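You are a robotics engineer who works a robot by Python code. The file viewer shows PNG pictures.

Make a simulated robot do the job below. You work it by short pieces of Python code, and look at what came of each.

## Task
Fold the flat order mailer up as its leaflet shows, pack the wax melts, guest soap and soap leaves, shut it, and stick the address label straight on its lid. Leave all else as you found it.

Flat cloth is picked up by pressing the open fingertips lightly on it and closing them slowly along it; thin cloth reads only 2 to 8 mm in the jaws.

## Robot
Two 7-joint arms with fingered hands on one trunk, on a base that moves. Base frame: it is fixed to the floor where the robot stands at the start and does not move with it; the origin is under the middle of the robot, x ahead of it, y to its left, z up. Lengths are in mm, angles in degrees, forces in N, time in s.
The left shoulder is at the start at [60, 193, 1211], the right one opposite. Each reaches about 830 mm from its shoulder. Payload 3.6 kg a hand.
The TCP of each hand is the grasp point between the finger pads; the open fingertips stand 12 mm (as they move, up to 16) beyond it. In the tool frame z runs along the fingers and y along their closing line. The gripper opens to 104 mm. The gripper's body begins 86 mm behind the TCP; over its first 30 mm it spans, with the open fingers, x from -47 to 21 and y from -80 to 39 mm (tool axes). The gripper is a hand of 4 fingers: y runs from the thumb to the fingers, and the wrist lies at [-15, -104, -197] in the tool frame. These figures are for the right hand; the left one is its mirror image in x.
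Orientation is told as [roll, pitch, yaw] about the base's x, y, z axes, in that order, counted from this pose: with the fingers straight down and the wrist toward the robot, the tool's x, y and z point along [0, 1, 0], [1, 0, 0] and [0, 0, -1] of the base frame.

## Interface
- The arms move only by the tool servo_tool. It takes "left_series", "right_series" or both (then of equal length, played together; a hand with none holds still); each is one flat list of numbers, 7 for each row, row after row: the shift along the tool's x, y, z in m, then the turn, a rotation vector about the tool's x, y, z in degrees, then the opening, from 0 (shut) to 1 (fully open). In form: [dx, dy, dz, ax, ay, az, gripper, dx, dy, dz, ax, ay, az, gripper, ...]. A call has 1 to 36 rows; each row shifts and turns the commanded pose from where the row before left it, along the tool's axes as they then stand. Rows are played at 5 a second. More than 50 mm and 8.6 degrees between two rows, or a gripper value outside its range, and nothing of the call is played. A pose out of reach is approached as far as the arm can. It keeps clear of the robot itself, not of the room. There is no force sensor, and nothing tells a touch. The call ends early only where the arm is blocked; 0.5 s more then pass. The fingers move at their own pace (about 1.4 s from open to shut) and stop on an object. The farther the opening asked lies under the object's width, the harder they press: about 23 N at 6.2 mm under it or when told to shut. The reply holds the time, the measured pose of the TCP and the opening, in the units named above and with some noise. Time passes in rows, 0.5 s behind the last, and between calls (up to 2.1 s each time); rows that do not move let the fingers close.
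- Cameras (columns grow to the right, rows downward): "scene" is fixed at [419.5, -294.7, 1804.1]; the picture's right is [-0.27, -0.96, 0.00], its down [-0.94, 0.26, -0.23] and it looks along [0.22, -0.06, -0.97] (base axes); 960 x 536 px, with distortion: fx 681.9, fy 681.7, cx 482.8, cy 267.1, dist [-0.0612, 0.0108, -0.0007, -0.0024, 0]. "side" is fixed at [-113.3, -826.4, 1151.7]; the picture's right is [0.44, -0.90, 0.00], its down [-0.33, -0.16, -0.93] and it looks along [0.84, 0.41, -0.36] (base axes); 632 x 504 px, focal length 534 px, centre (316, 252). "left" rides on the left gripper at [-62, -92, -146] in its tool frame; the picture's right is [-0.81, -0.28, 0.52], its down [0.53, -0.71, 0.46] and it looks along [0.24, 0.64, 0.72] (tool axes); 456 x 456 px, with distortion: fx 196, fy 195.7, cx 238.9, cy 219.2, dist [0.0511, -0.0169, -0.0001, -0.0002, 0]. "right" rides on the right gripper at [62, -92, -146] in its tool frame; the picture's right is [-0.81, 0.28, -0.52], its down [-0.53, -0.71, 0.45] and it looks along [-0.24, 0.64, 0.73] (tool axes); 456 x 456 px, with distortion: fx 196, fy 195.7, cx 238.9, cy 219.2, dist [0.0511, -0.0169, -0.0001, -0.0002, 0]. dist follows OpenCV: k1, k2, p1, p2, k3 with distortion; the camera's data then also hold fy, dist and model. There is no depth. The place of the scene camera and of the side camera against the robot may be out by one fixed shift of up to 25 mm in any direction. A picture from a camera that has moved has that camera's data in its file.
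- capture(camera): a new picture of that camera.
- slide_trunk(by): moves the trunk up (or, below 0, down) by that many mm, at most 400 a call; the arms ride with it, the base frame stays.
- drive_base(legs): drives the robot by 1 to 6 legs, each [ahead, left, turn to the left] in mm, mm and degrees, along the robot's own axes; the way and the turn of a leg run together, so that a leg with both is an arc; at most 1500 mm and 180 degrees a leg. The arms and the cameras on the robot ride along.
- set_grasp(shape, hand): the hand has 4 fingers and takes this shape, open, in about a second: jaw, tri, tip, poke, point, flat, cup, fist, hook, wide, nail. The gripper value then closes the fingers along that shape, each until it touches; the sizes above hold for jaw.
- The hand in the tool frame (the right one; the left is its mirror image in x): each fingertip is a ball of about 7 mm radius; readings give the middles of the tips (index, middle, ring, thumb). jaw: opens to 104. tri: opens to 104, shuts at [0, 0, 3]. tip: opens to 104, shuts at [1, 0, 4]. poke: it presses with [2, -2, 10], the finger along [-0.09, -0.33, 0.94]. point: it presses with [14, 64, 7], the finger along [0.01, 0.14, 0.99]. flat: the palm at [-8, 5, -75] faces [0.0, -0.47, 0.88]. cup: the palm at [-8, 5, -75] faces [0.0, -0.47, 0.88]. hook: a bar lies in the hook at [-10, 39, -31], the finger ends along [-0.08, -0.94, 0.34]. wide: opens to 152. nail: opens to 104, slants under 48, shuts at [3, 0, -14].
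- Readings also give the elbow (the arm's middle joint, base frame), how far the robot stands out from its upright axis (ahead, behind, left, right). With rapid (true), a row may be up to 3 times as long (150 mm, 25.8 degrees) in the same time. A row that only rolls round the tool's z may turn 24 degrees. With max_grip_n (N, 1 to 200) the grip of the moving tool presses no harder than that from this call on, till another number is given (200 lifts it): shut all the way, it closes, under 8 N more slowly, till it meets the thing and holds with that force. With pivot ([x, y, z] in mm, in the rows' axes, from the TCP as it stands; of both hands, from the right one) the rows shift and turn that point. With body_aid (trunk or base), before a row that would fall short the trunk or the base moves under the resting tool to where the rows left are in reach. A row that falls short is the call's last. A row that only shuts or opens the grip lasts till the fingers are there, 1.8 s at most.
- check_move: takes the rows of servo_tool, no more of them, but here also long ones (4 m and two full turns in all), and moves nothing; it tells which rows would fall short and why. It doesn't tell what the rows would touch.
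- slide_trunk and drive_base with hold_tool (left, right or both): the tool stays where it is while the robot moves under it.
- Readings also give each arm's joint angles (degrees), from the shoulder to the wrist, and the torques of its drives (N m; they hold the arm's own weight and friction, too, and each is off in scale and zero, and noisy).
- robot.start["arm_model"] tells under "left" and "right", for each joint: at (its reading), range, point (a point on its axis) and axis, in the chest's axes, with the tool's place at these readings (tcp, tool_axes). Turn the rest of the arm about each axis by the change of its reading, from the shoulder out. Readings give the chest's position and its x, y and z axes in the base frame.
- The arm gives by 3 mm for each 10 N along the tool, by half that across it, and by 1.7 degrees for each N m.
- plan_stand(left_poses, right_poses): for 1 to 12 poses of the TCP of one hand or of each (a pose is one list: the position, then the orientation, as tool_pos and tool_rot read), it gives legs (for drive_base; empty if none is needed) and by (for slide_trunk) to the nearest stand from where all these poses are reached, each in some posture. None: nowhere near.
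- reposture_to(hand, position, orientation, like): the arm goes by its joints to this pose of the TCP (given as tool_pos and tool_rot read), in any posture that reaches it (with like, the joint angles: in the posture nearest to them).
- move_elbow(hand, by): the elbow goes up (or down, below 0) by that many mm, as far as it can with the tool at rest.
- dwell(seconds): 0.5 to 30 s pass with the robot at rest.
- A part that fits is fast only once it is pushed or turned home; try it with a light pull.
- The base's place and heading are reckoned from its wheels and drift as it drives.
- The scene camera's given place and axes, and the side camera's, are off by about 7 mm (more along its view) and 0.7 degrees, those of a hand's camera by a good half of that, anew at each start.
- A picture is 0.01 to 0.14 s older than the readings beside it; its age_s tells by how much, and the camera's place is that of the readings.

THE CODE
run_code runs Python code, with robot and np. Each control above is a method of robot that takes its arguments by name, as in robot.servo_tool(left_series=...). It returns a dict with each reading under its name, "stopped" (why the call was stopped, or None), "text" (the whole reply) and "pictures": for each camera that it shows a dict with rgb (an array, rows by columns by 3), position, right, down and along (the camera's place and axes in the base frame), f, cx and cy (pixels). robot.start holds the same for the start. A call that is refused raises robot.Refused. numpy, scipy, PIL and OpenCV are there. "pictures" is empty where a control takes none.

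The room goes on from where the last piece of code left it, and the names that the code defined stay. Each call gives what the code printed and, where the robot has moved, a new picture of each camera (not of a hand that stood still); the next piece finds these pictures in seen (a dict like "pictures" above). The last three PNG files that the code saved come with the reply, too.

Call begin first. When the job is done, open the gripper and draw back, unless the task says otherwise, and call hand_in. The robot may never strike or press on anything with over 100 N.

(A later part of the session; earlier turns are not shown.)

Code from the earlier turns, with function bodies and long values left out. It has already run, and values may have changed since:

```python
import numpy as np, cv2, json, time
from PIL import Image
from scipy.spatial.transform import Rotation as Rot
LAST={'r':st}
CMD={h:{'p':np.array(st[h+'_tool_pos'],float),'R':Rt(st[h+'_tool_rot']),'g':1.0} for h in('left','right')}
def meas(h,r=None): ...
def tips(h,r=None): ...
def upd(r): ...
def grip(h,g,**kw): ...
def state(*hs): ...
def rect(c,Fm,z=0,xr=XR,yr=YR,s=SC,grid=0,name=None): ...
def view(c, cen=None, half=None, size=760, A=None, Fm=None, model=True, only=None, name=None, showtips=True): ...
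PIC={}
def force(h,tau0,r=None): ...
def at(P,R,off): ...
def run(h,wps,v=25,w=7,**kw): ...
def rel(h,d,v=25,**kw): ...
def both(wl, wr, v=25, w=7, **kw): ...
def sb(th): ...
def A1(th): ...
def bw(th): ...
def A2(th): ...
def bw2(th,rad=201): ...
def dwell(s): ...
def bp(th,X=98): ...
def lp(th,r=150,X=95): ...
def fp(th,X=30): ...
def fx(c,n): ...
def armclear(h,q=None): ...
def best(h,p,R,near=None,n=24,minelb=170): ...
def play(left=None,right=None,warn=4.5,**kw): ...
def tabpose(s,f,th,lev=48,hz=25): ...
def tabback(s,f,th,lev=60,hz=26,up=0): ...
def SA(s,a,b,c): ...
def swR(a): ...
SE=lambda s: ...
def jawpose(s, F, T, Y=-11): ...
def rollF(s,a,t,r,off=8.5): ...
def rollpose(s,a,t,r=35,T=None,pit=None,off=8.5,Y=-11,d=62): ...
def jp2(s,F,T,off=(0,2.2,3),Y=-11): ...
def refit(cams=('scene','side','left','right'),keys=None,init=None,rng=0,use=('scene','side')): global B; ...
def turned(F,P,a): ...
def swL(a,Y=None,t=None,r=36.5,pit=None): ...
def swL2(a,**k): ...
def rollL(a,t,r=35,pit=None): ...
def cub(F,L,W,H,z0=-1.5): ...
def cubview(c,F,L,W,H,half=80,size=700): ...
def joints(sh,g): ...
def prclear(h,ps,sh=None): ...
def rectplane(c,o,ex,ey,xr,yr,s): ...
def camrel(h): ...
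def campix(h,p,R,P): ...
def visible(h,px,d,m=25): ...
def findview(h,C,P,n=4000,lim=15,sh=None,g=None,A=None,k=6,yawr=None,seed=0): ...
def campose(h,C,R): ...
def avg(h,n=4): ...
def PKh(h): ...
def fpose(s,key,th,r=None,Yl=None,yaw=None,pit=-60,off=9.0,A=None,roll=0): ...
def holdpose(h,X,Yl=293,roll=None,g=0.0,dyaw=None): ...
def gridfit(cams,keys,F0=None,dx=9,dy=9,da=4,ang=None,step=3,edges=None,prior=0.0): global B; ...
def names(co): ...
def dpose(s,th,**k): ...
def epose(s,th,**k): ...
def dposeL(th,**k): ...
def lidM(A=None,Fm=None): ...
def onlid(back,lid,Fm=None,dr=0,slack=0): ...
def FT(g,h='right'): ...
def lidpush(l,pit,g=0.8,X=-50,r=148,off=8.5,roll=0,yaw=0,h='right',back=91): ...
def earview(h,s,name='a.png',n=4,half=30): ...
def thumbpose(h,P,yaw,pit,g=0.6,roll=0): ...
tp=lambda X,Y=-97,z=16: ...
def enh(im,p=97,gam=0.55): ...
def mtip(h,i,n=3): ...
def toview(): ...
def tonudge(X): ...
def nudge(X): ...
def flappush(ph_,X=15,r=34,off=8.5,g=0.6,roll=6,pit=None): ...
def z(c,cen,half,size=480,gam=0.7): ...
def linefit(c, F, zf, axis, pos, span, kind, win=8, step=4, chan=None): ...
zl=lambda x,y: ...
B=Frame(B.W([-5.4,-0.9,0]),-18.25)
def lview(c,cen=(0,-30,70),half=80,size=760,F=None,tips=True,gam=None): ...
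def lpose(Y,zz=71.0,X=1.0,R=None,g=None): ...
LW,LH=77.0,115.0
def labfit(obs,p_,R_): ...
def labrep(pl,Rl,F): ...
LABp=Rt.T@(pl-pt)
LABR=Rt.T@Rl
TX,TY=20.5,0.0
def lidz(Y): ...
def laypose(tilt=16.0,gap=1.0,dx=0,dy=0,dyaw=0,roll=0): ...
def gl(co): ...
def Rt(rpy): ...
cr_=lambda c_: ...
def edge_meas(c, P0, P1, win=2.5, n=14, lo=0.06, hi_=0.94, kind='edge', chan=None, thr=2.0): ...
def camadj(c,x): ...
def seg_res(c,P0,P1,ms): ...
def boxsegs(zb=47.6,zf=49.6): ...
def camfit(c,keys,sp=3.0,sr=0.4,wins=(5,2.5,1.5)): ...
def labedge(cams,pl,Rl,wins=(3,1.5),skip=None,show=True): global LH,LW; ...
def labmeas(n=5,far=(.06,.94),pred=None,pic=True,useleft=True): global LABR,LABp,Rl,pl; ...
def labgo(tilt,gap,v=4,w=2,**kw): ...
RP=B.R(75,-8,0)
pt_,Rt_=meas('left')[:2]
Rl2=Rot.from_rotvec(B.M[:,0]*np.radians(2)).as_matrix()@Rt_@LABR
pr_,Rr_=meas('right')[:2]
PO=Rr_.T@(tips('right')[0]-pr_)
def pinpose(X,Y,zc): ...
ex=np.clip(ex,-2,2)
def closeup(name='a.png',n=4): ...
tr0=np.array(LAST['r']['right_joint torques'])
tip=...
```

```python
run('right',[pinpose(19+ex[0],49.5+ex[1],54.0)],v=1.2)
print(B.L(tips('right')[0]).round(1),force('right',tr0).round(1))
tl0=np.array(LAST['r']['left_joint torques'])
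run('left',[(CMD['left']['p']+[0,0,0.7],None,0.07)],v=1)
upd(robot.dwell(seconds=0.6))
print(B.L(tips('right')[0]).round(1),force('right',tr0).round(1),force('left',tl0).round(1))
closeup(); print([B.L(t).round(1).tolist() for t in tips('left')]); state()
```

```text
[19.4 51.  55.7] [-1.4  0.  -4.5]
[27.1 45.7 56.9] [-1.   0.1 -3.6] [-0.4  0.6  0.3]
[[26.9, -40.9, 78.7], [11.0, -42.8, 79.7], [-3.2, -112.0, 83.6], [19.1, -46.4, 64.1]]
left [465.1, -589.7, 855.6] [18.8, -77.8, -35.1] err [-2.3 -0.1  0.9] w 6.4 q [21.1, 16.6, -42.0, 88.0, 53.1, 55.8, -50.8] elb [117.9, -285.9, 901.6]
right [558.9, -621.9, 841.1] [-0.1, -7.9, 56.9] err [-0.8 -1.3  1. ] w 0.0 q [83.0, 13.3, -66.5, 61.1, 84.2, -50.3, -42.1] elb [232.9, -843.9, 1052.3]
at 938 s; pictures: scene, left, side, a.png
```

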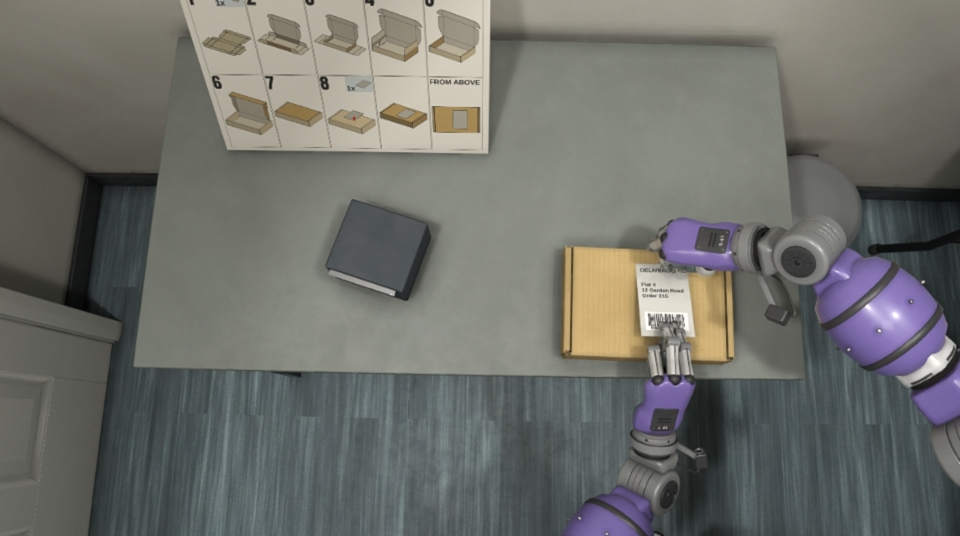

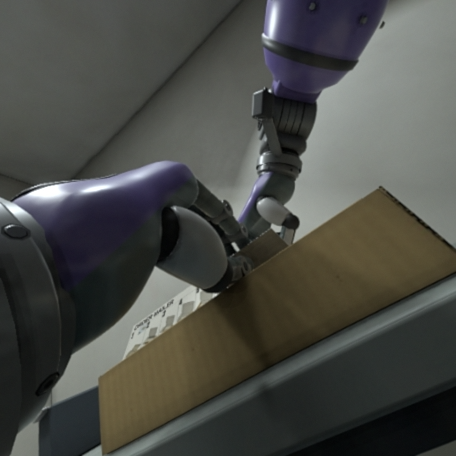

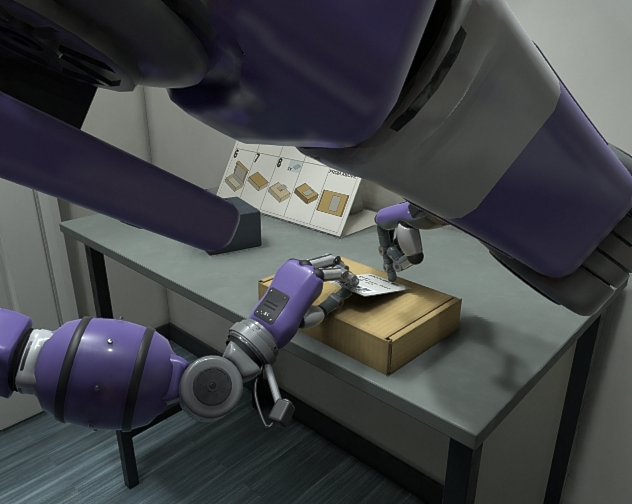

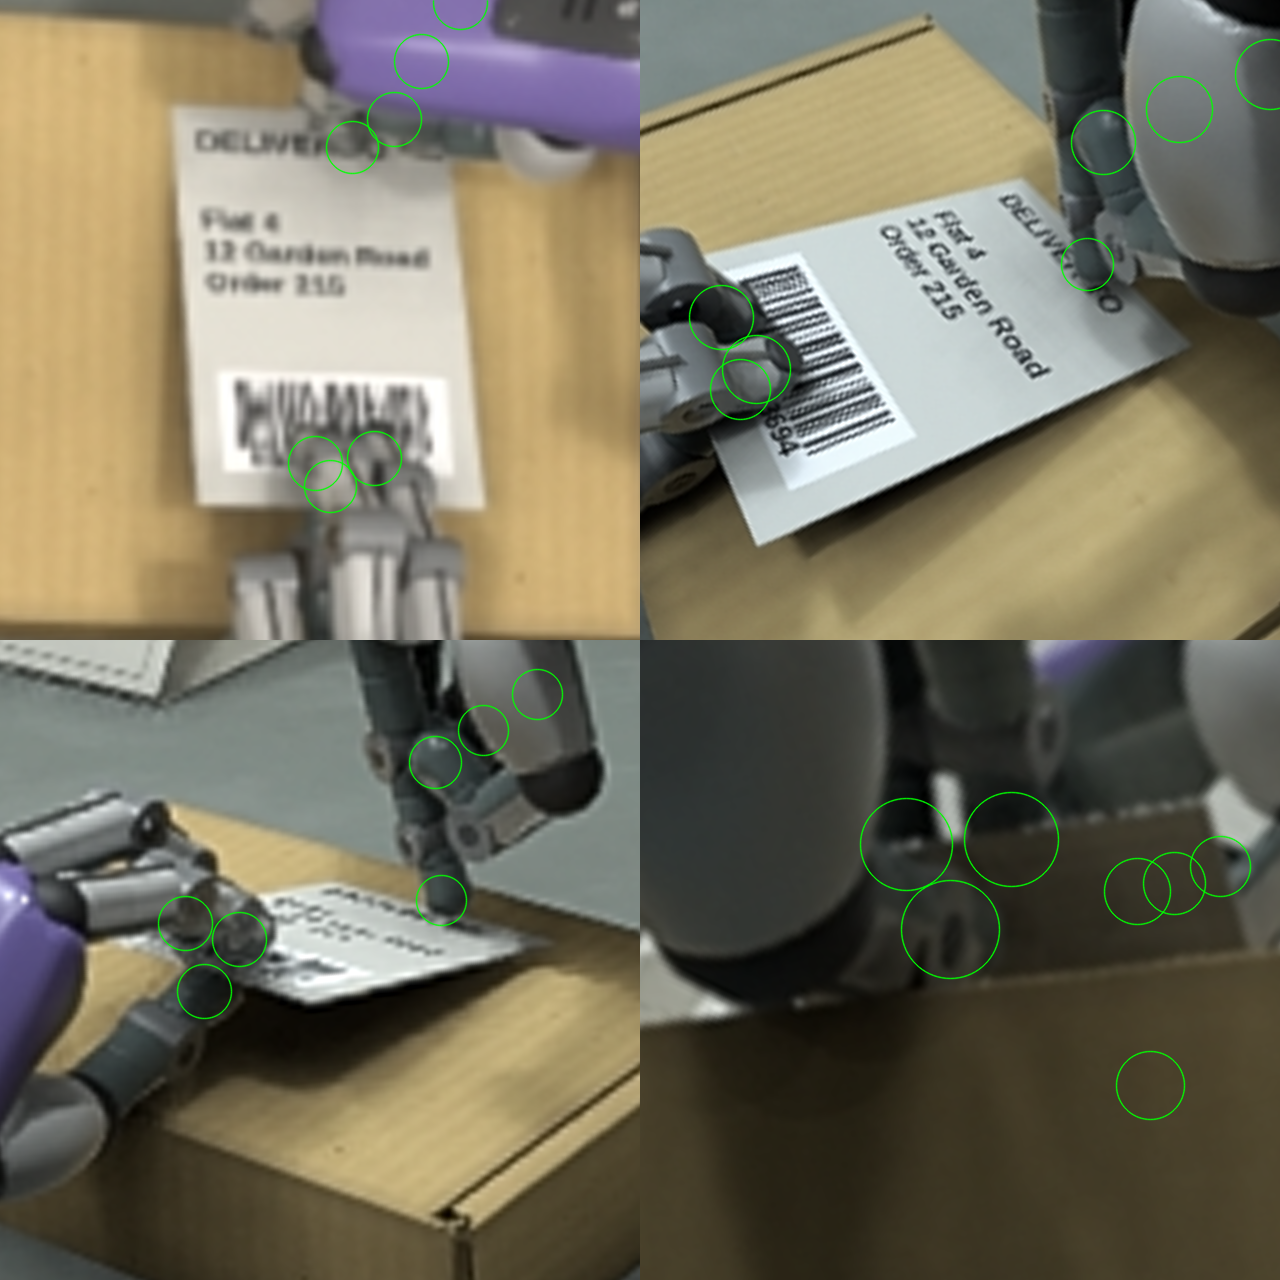

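```python
run('left',[(CMD['left']['p']+[0,0,-0.5],None,0.115)],v=1)
upd(robot.dwell(seconds=0.5))
print([B.L(t).round(1).tolist() for t in tips('left')],force('left',tl0).round(1))
rel('left',[0,-9,-1.0],v=1.5)
print([B.L(t).round(1).tolist() for t in tips('left')],force('left',tl0).round(1))
print(B.L(tips('right')[0]).round(1),force('right',tr0).round(1))
closeup()
```

```text
[[27.8, -40.0, 81.9], [11.2, -41.3, 83.9], [-2.8, -111.3, 84.4], [19.4, -46.9, 64.1]] [-2.3  1.5 -4.8]
[[27.0, -47.7, 80.7], [10.5, -49.2, 82.7], [-3.4, -119.2, 82.5], [19.2, -53.4, 61.3]] [-2.8  1.  -5.2]
[25.2 47.7 55.8] [ 0.5  1.8 -3.7]
at 941 s; pictures: scene, left, side, a.png
```

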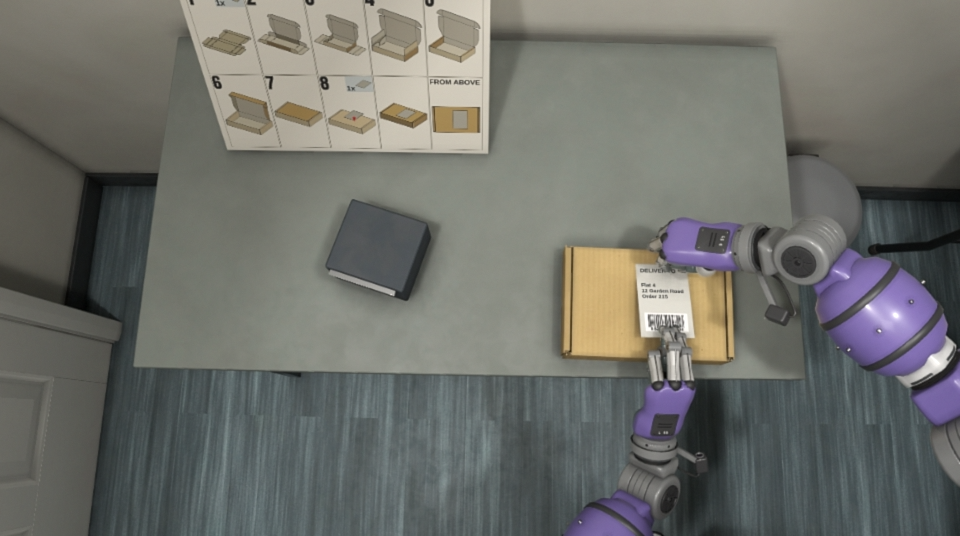

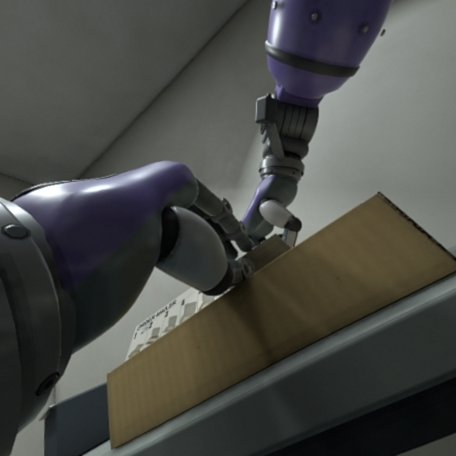

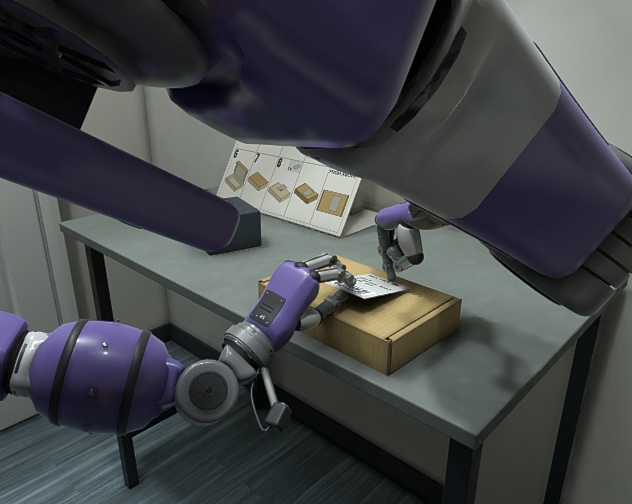

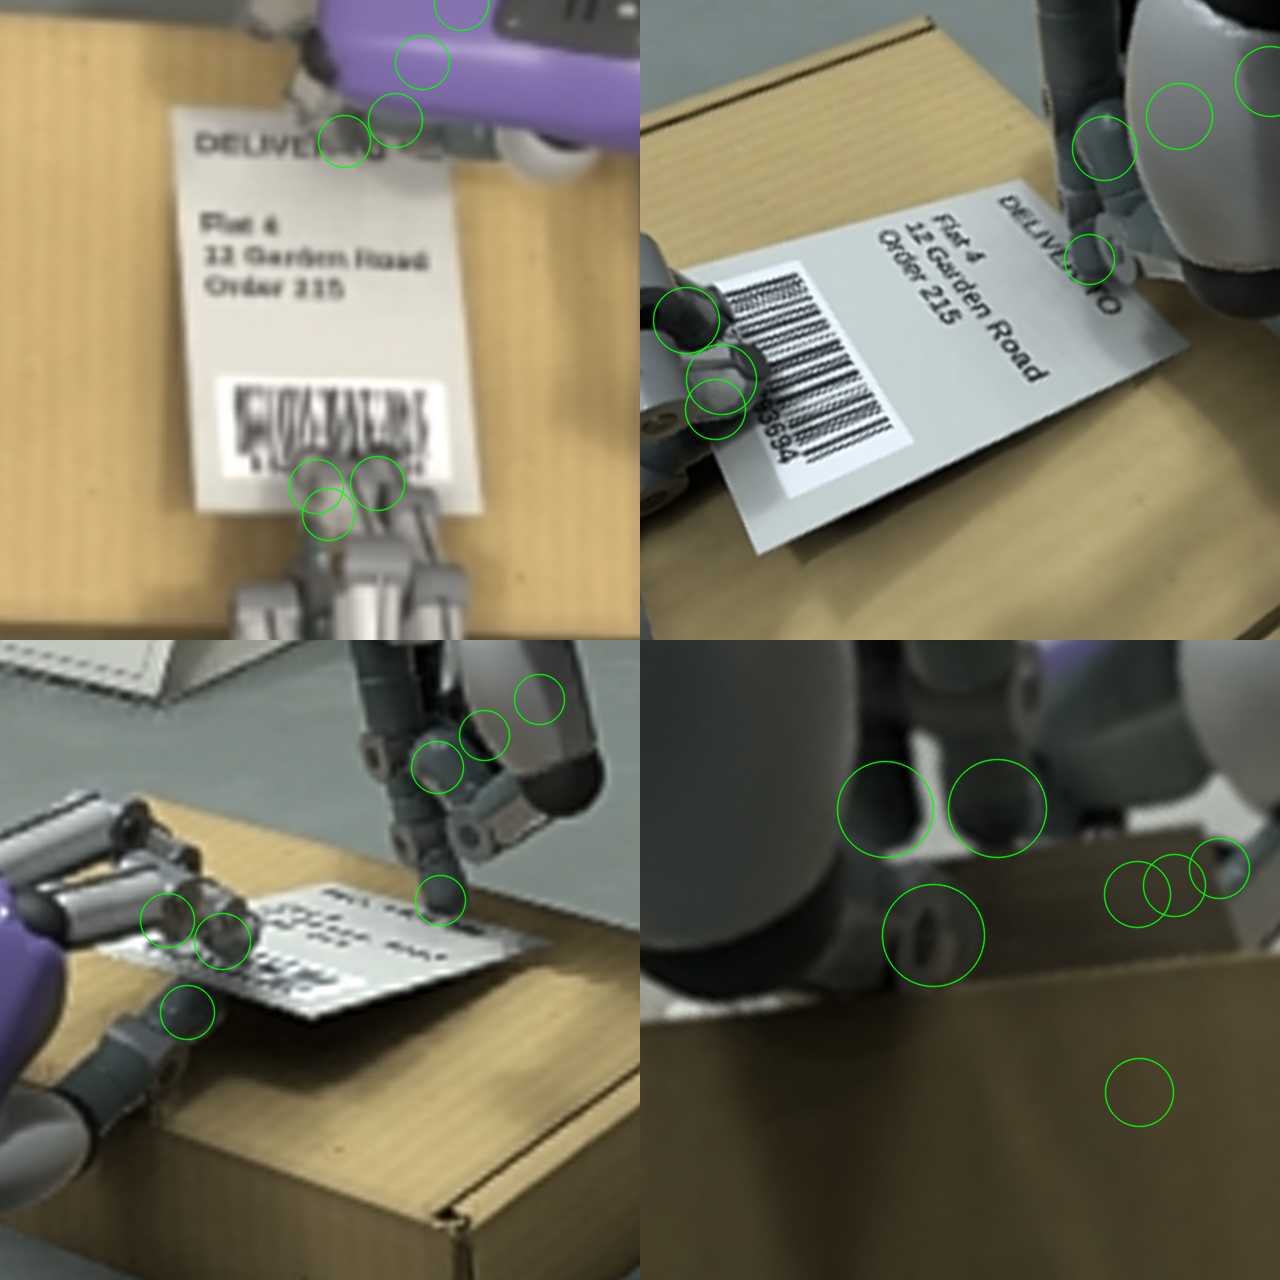

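```python
rel('left',[0,-8,0],v=1.2)
print([B.L(t).round(1).tolist() for t in tips('left')],force('left',tl0).round(1))
rel('left',[0,-10,0.5],v=1.5)
print([B.L(t).round(1).tolist() for t in tips('left')],force('left',tl0).round(1))
print(B.L(tips('right')[0]).round(1),force('right',tr0).round(1))
closeup()
```

```text
[[29.0, -56.4, 81.4], [12.4, -57.8, 83.4], [-1.6, -127.8, 83.3], [21.7, -63.6, 60.9]] [-2.7  2.1 -2.2]
[[30.6, -66.5, 82.8], [12.6, -67.2, 82.5], [-1.5, -131.1, 77.6], [19.9, -73.3, 56.7]] [-1.8  1.1 -0.5]
[20.7 50.9 52.9] [ 1.6  1.7 -1.2]
at 945 s; pictures: scene, left, side, a.png
```

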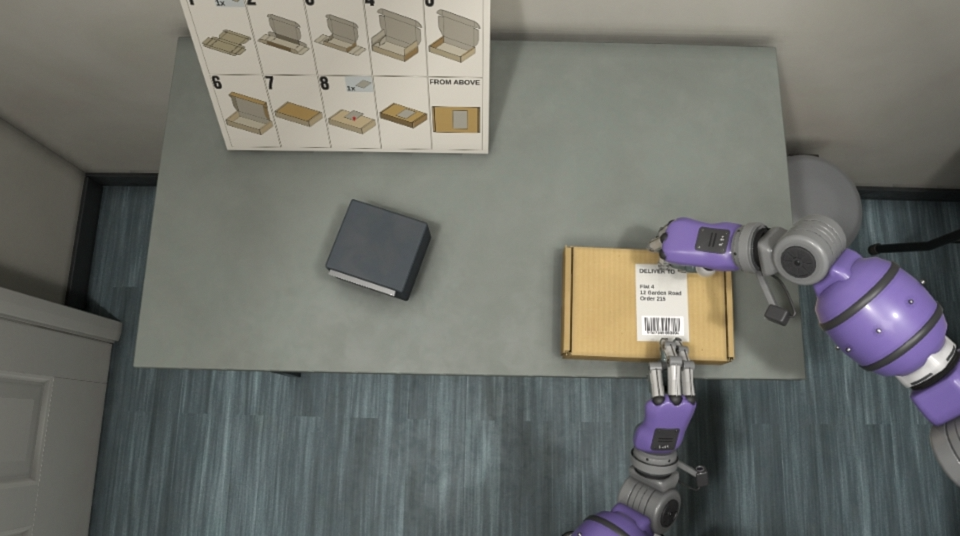

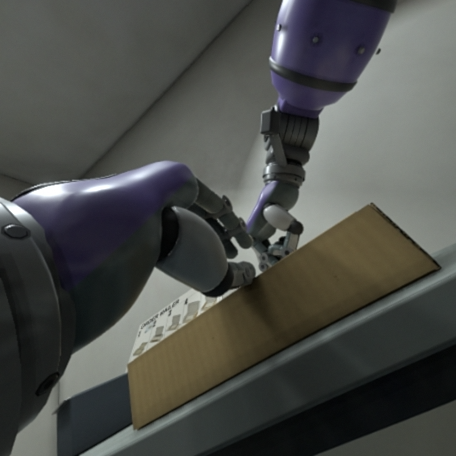

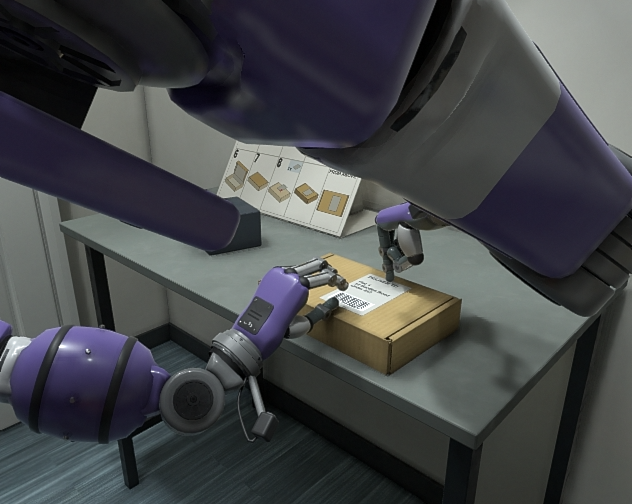

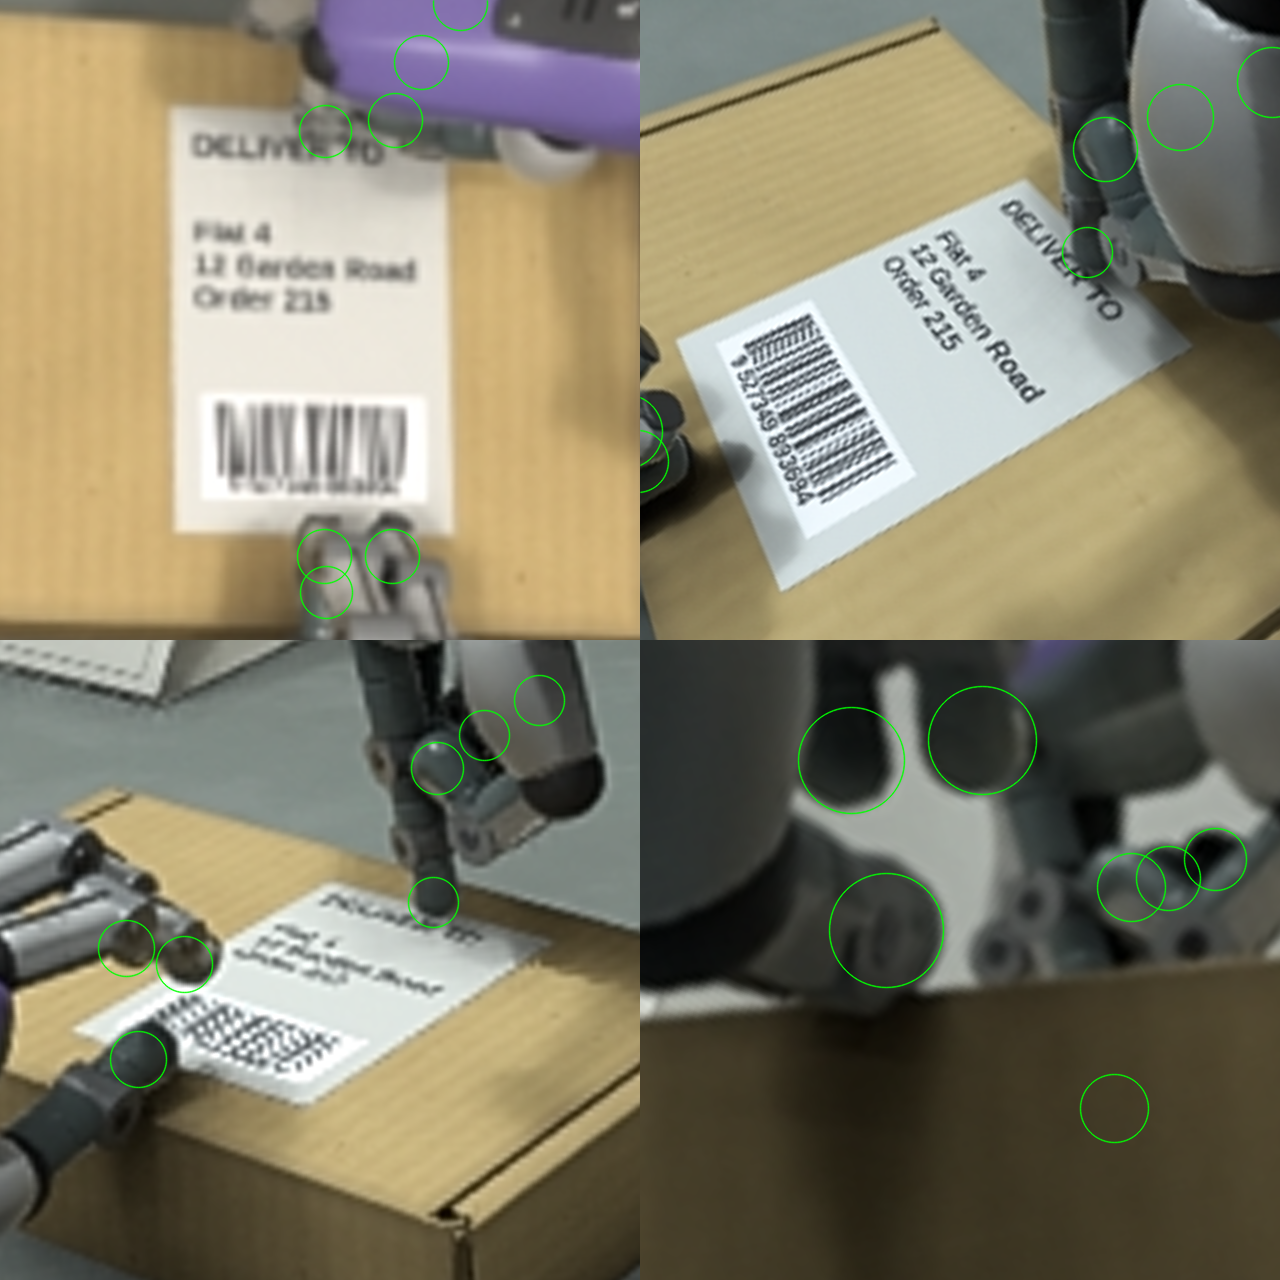

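```python
rel('left',[0,-3,12],v=3)
rel('left',[-20,-40,25],v=12)
rel('right',[0,0,10],v=2.5)
rel('right',[25,35,25],v=12)
def labflat(n=10,save=True):
    c_=avg('scene',n); out={}
    zl=lambda x,y:lidz(y)
    for k_,a in {'slitL':('y',-113.8,(-60,60),'dark'),'slitR':('y',113.8,(-60,40),'dark'),'back':('x',78.7,(-100,0),'down'),'front':('x',-81.8,(-100,100),'up')}.items():
        out[k_]=linefit(c_,B,zl,*a,win=4)
    bl=lambda im:im[...,2]
    for k_,a in {'labL':('y',TX-LW/2,(-48,48),'up'),'labR':('y',TX+LW/2,(-48,48),'down'),'labFar':('x',TY+LH/2,(TX-32,TX+32),'down'),'labNear':('x',TY-LH/2,(TX-32,TX+32),'up')}.items():
        out[k_]=linefit(c_,B,zl,*a,win=4.5,chan=bl,step=3)
    for k_ in out: print(k_,out[k_])
    if save: Image.fromarray(rect(c_,B,48.5,(-150,150),(-110,110),4,0)).save('a.png')
    return out
o1=labflat()
```

```text
slitL (-114.43, -0.19, 0.07)
slitR (112.81, -0.15, 0.06)
back (78.7, -0.15, 0.13)
front (-81.8, -0.12, 0.17)
labL (-19.76, 1.05, 0.13)
labR (56.49, 0.83, 0.08)
labFar (57.39, 0.9, 0.08)
labNear (-56.74, 1.19, 0.06)
at 950 s; pictures: scene, right, left, side, a.png
```

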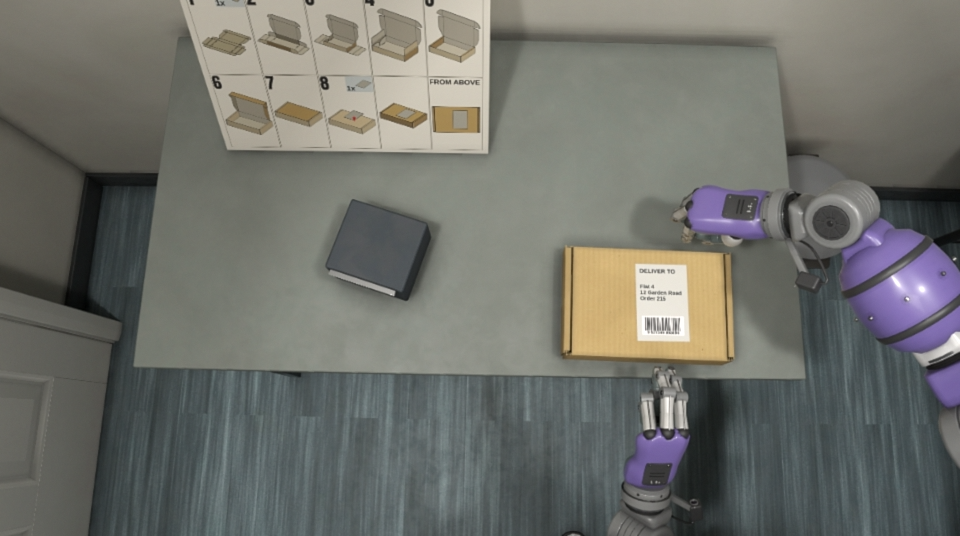

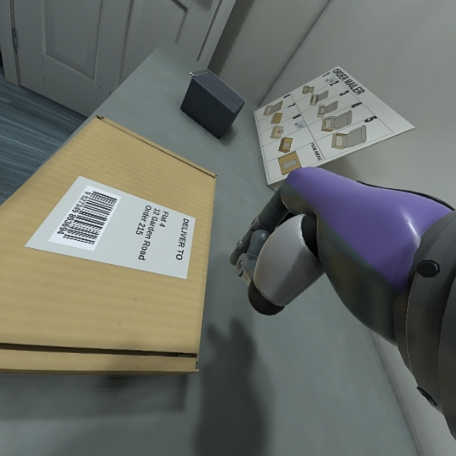

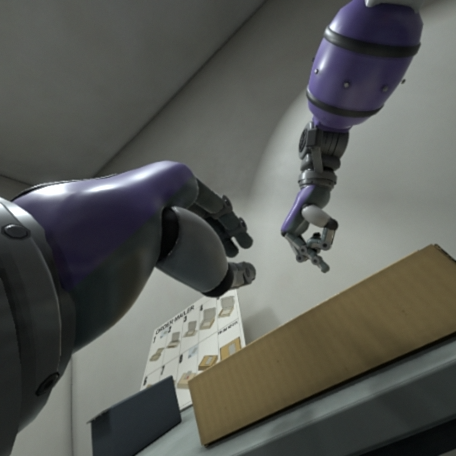

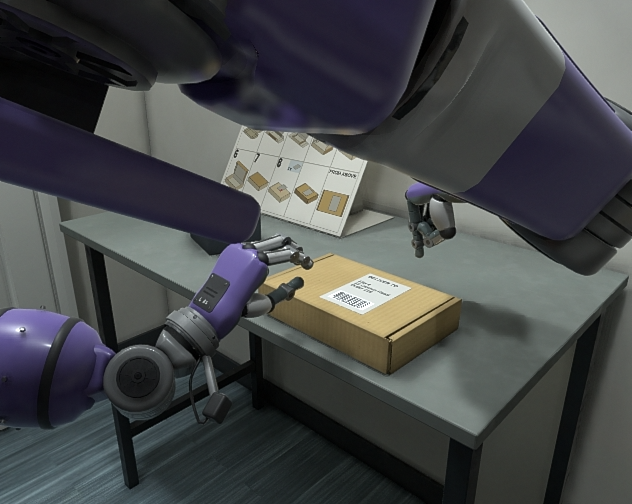

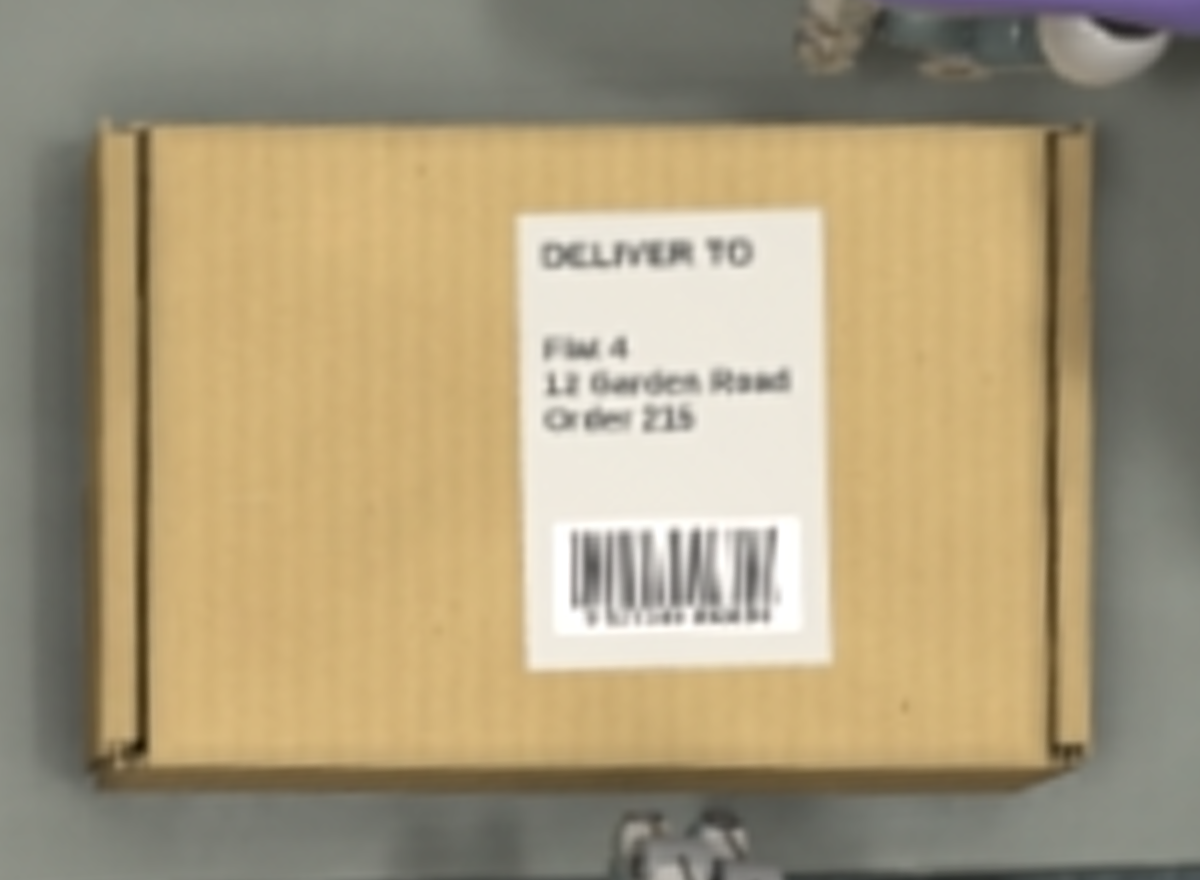

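```python
grip('right',1.0); upd(robot.dwell(seconds=0.6))
pr_,Rr_=meas('right')[:2]; PO=Rr_.T@(tips('right')[0]-pr_); print('poke offset',PO.round(1),[ (Rr_.T@(t-pr_)).round(0).tolist() for t in tips('right')])
def pinpose(X,Y,zc): return (at([X,Y,zc],RP,PO),RP,1.0)
run('right',[pinpose(12,44,72)+(12,),pinpose(17,44,59)+(4,)])
tr0=np.array(LAST['r']['right_joint torques']); print(B.L(tips('right')[0]).round(1))
for zc in (56,54.5,53.3,52.5):
    run('right',[pinpose(17,44,zc)],v=1.2)
    F_=force('right',tr0); tip=B.L(tips('right')[0]); print(zc,tip.round(1),F_.round(1))
closeup()
```

```text
poke offset [ 2.9 -0.9  3.4] [[3.0, -1.0, 3.0], [-9.0, -4.0, -47.0], [-25.0, -7.0, -55.0], [6.0, -3.0, -41.0]]
[19.2 44.3 56.5]
56 [18.6 44.2 56.1] [ 0.6  0.4 -0.1]
54.5 [18.9 43.4 53.1] [ 0.6  0.6 -0.6]
53.3 [18.6 43.6 52.9] [-0.1  0.4 -2.1]
52.5 [18.4 44.6 53.5] [-1.1 -0.  -2.1]
at 961 s; pictures: scene, right, side, a.png
```

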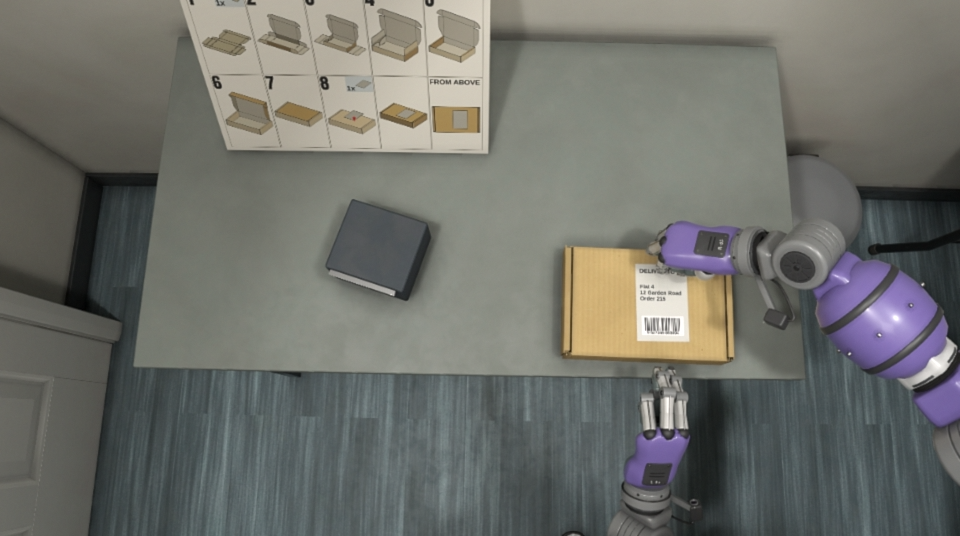

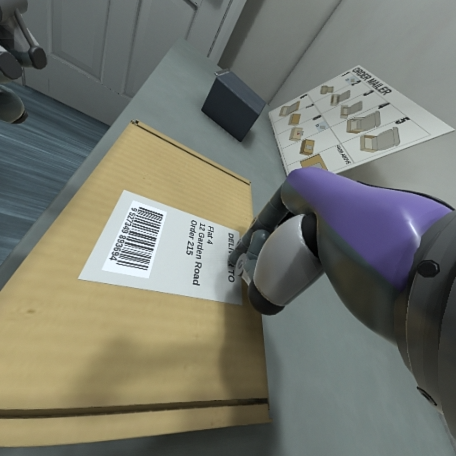

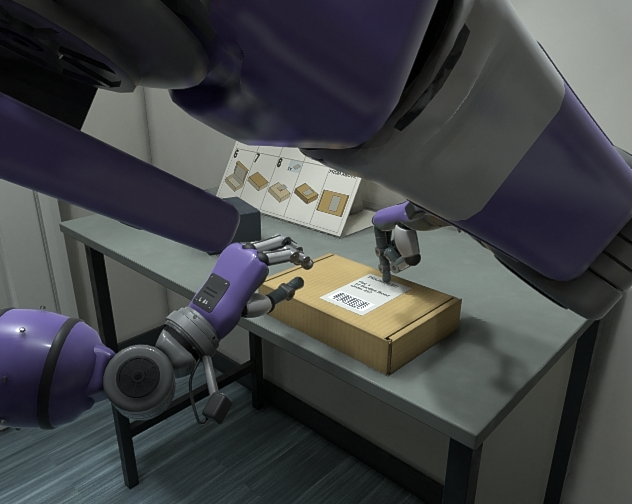

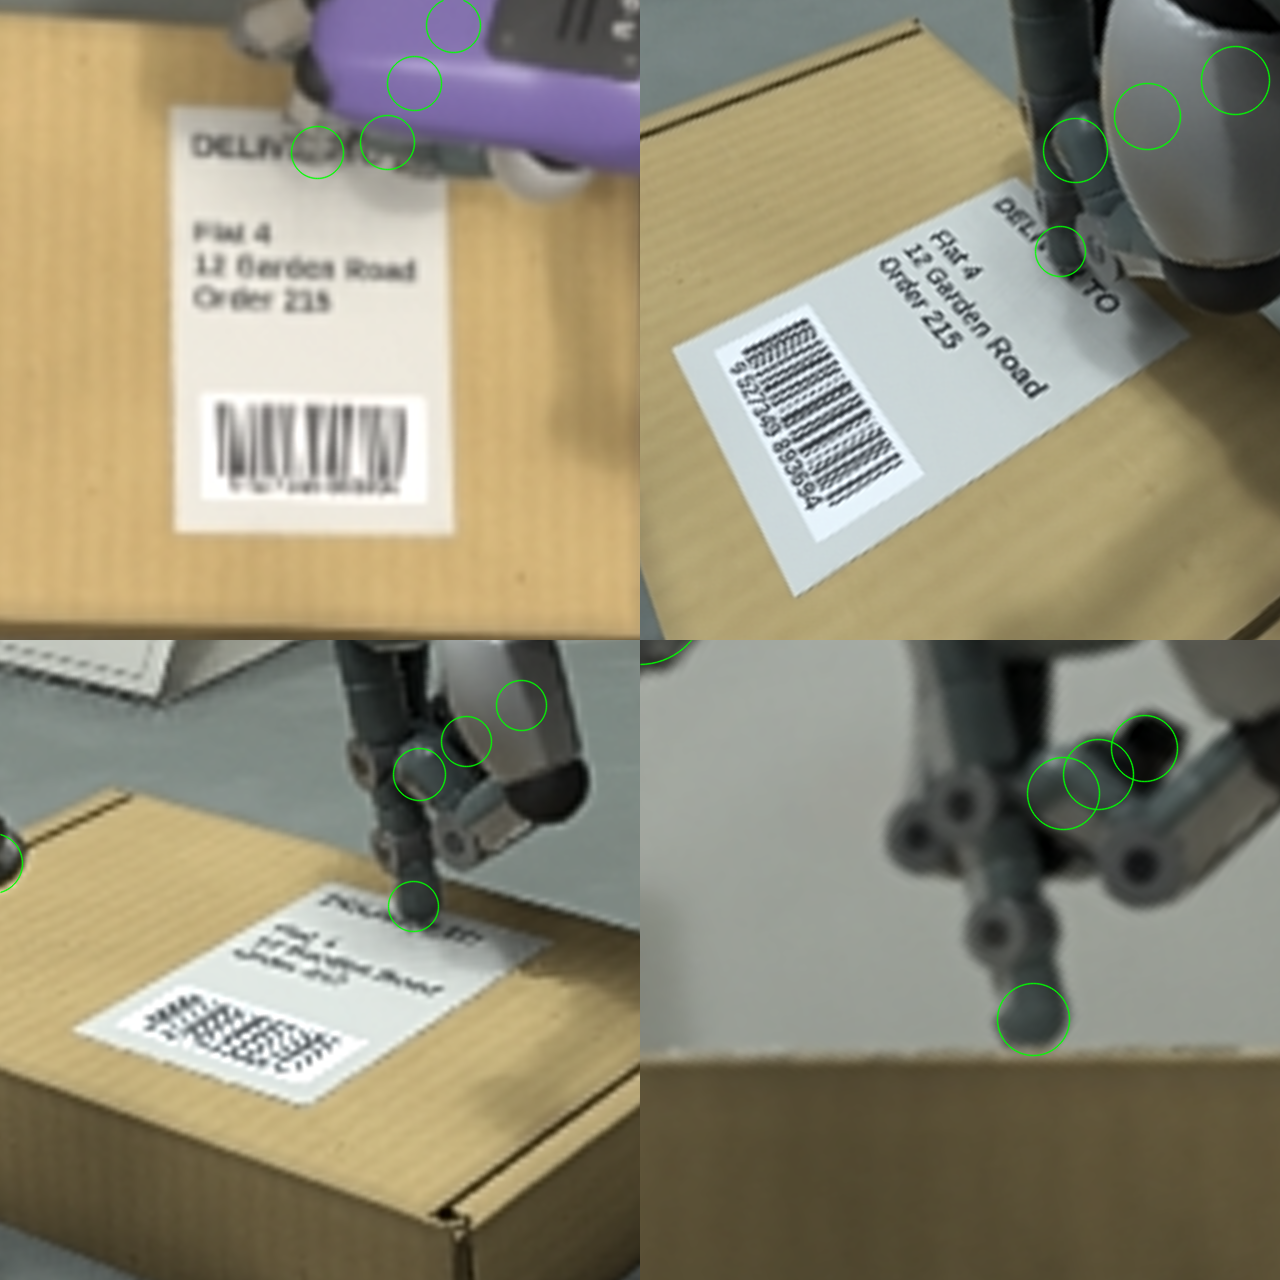

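```python
def quick(n=6):
    c_=avg('scene',n); zl=lambda x,y:lidz(y); bl=lambda im:im[...,2]
    a=linefit(c_,B,zl,'y',-113.8,(-60,60),'dark',win=6); f_=linefit(c_,B,zl,'x',-81.8,(-100,100),'up',win=4)
    b=linefit(c_,B,zl,'y',TX-LW/2,(-48,48),'up',win=6,chan=bl,step=3); d_=linefit(c_,B,zl,'x',TY-LH/2,(TX-32,TX+32),'up',win=5,chan=bl,step=3)
    print('slitL',a,'front',f_,'labL',b,'labNear',d_,'| rel angle %.2f, rel x %.1f'%((b[1]+d_[1]-a[1]-f_[1])/2,b[0]-a[0]))
quick()
for X in (19,20.5,22):
    run('right',[pinpose(X,44,52.5)],v=0.8)
    print(X,B.L(tips('right')[0]).round(1),force('right',tr0).round(1)); quick()
```

```text
slitL (-114.49, -0.25, 0.07) front (-82.08, -0.11, 0.15) labL (-19.97, 1.0, 0.14) labNear (-56.97, 1.07, 0.06) | rel angle 1.22, rel x 94.5
19 [18.8 44.6 54.2] [-0.9 -2.2 -2. ]
slitL (-114.5, -0.24, 0.06) front (-82.11, -0.11, 0.17) labL (-20.03, 0.91, 0.14) labNear (-57.01, 1.03, 0.08) | rel angle 1.14, rel x 94.5
20.5 [19.5 45.5 53.6] [-1.5 -2.4 -2.2]
slitL (-114.51, -0.24, 0.06) front (-82.11, -0.12, 0.17) labL (-20.02, 0.93, 0.13) labNear (-57.01, 0.99, 0.06) | rel angle 1.14, rel x 94.5
22 [22.4 45.7 53.6] [-3.5 -3.4 -1.5]
slitL (-114.5, -0.24, 0.06) front (-82.11, -0.12, 0.17) labL (-20.02, 0.91, 0.13) labNear (-57.01, 1.01, 0.06) | rel angle 1.14, rel x 94.5
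at 963 s; pictures: scene, right, side
```

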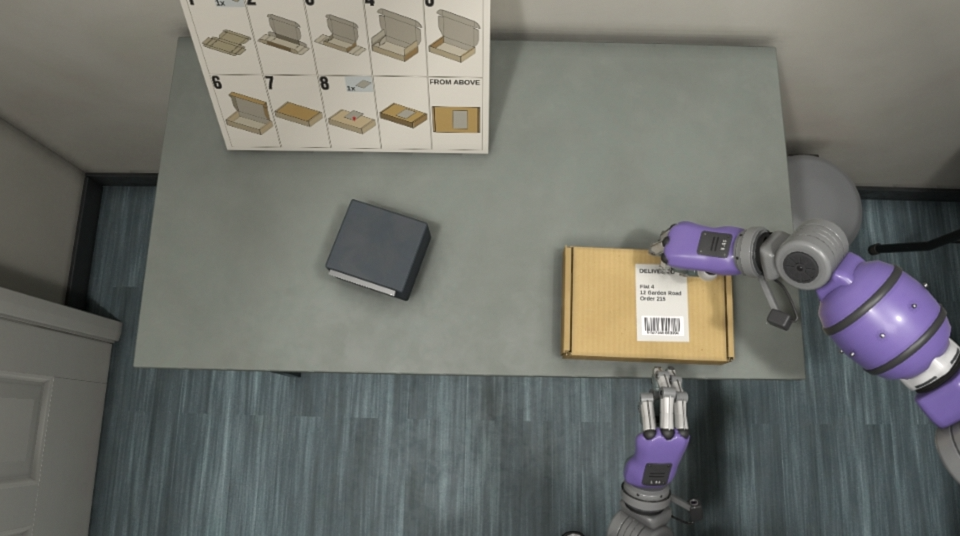

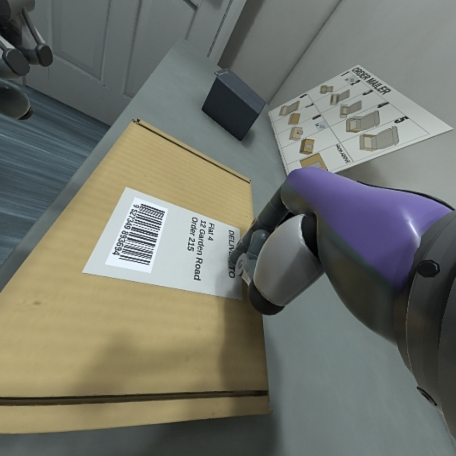

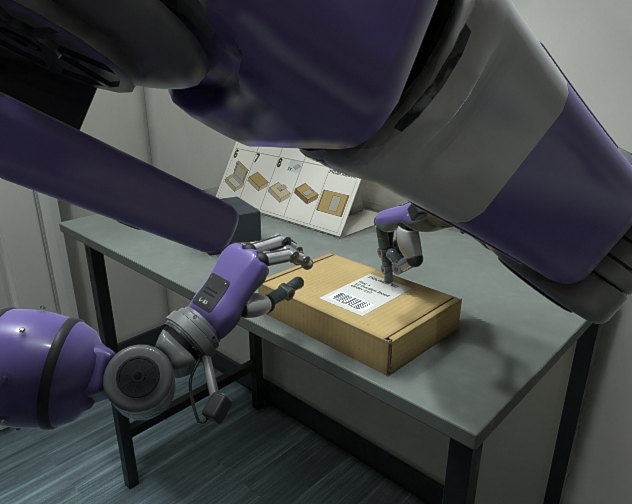

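```python
run('right',[pinpose(21,44,64)],v=4,max_grip_n=200)
run('right',[pinpose(17.5,0,66)+(12,),pinpose(17.5,0,59)+(4,)])
tr0=np.array(LAST['r']['right_joint torques']); print(B.L(tips('right')[0]).round(1))
for zc in (54,51,49,47,45.5):
    run('right',[pinpose(17.5,0,zc)],v=2)
    F_=force('right',tr0); tip=B.L(tips('right')[0]); print(zc,tip.round(1),F_.round(1))
    if F_[2]<-12: break
upd(robot.dwell(seconds=2)); print(B.L(tips('right')[0]).round(1),force('right',tr0).round(1))
closeup(); quick()
```

```text
[16.8 -0.4 59.5]
54 [16.3  0.3 54.8] [-3.  -1.9  0.8]
51 [17.3  3.  53.6] [-0.2 -0.1 -6.8]
49 [18.7  2.3 51.3] [-1.9 -2.7 -8.6]
  [right off by [0.8 0.9 4.9] mm, 0.4 deg; joint 2 margin 43]
47 [17.9  1.9 52.6] [ -1.2  -2.4 -11.7]
  [right off by [0.4 1.1 6.3] mm, 0.6 deg; joint 2 margin 43]
45.5 [18.1  3.  52.2] [ -2.   -2.9 -15.6]
[18.7  2.9 52. ] [  0.9  -0.4 -15.1]
slitL (-114.51, -0.24, 0.06) front (-82.09, -0.11, 0.16) labL (-20.07, 0.94, 0.14) labNear (-56.99, 1.07, 0.07) | rel angle 1.18, rel x 94.4
at 972 s; pictures: scene, right, side, a.png
```

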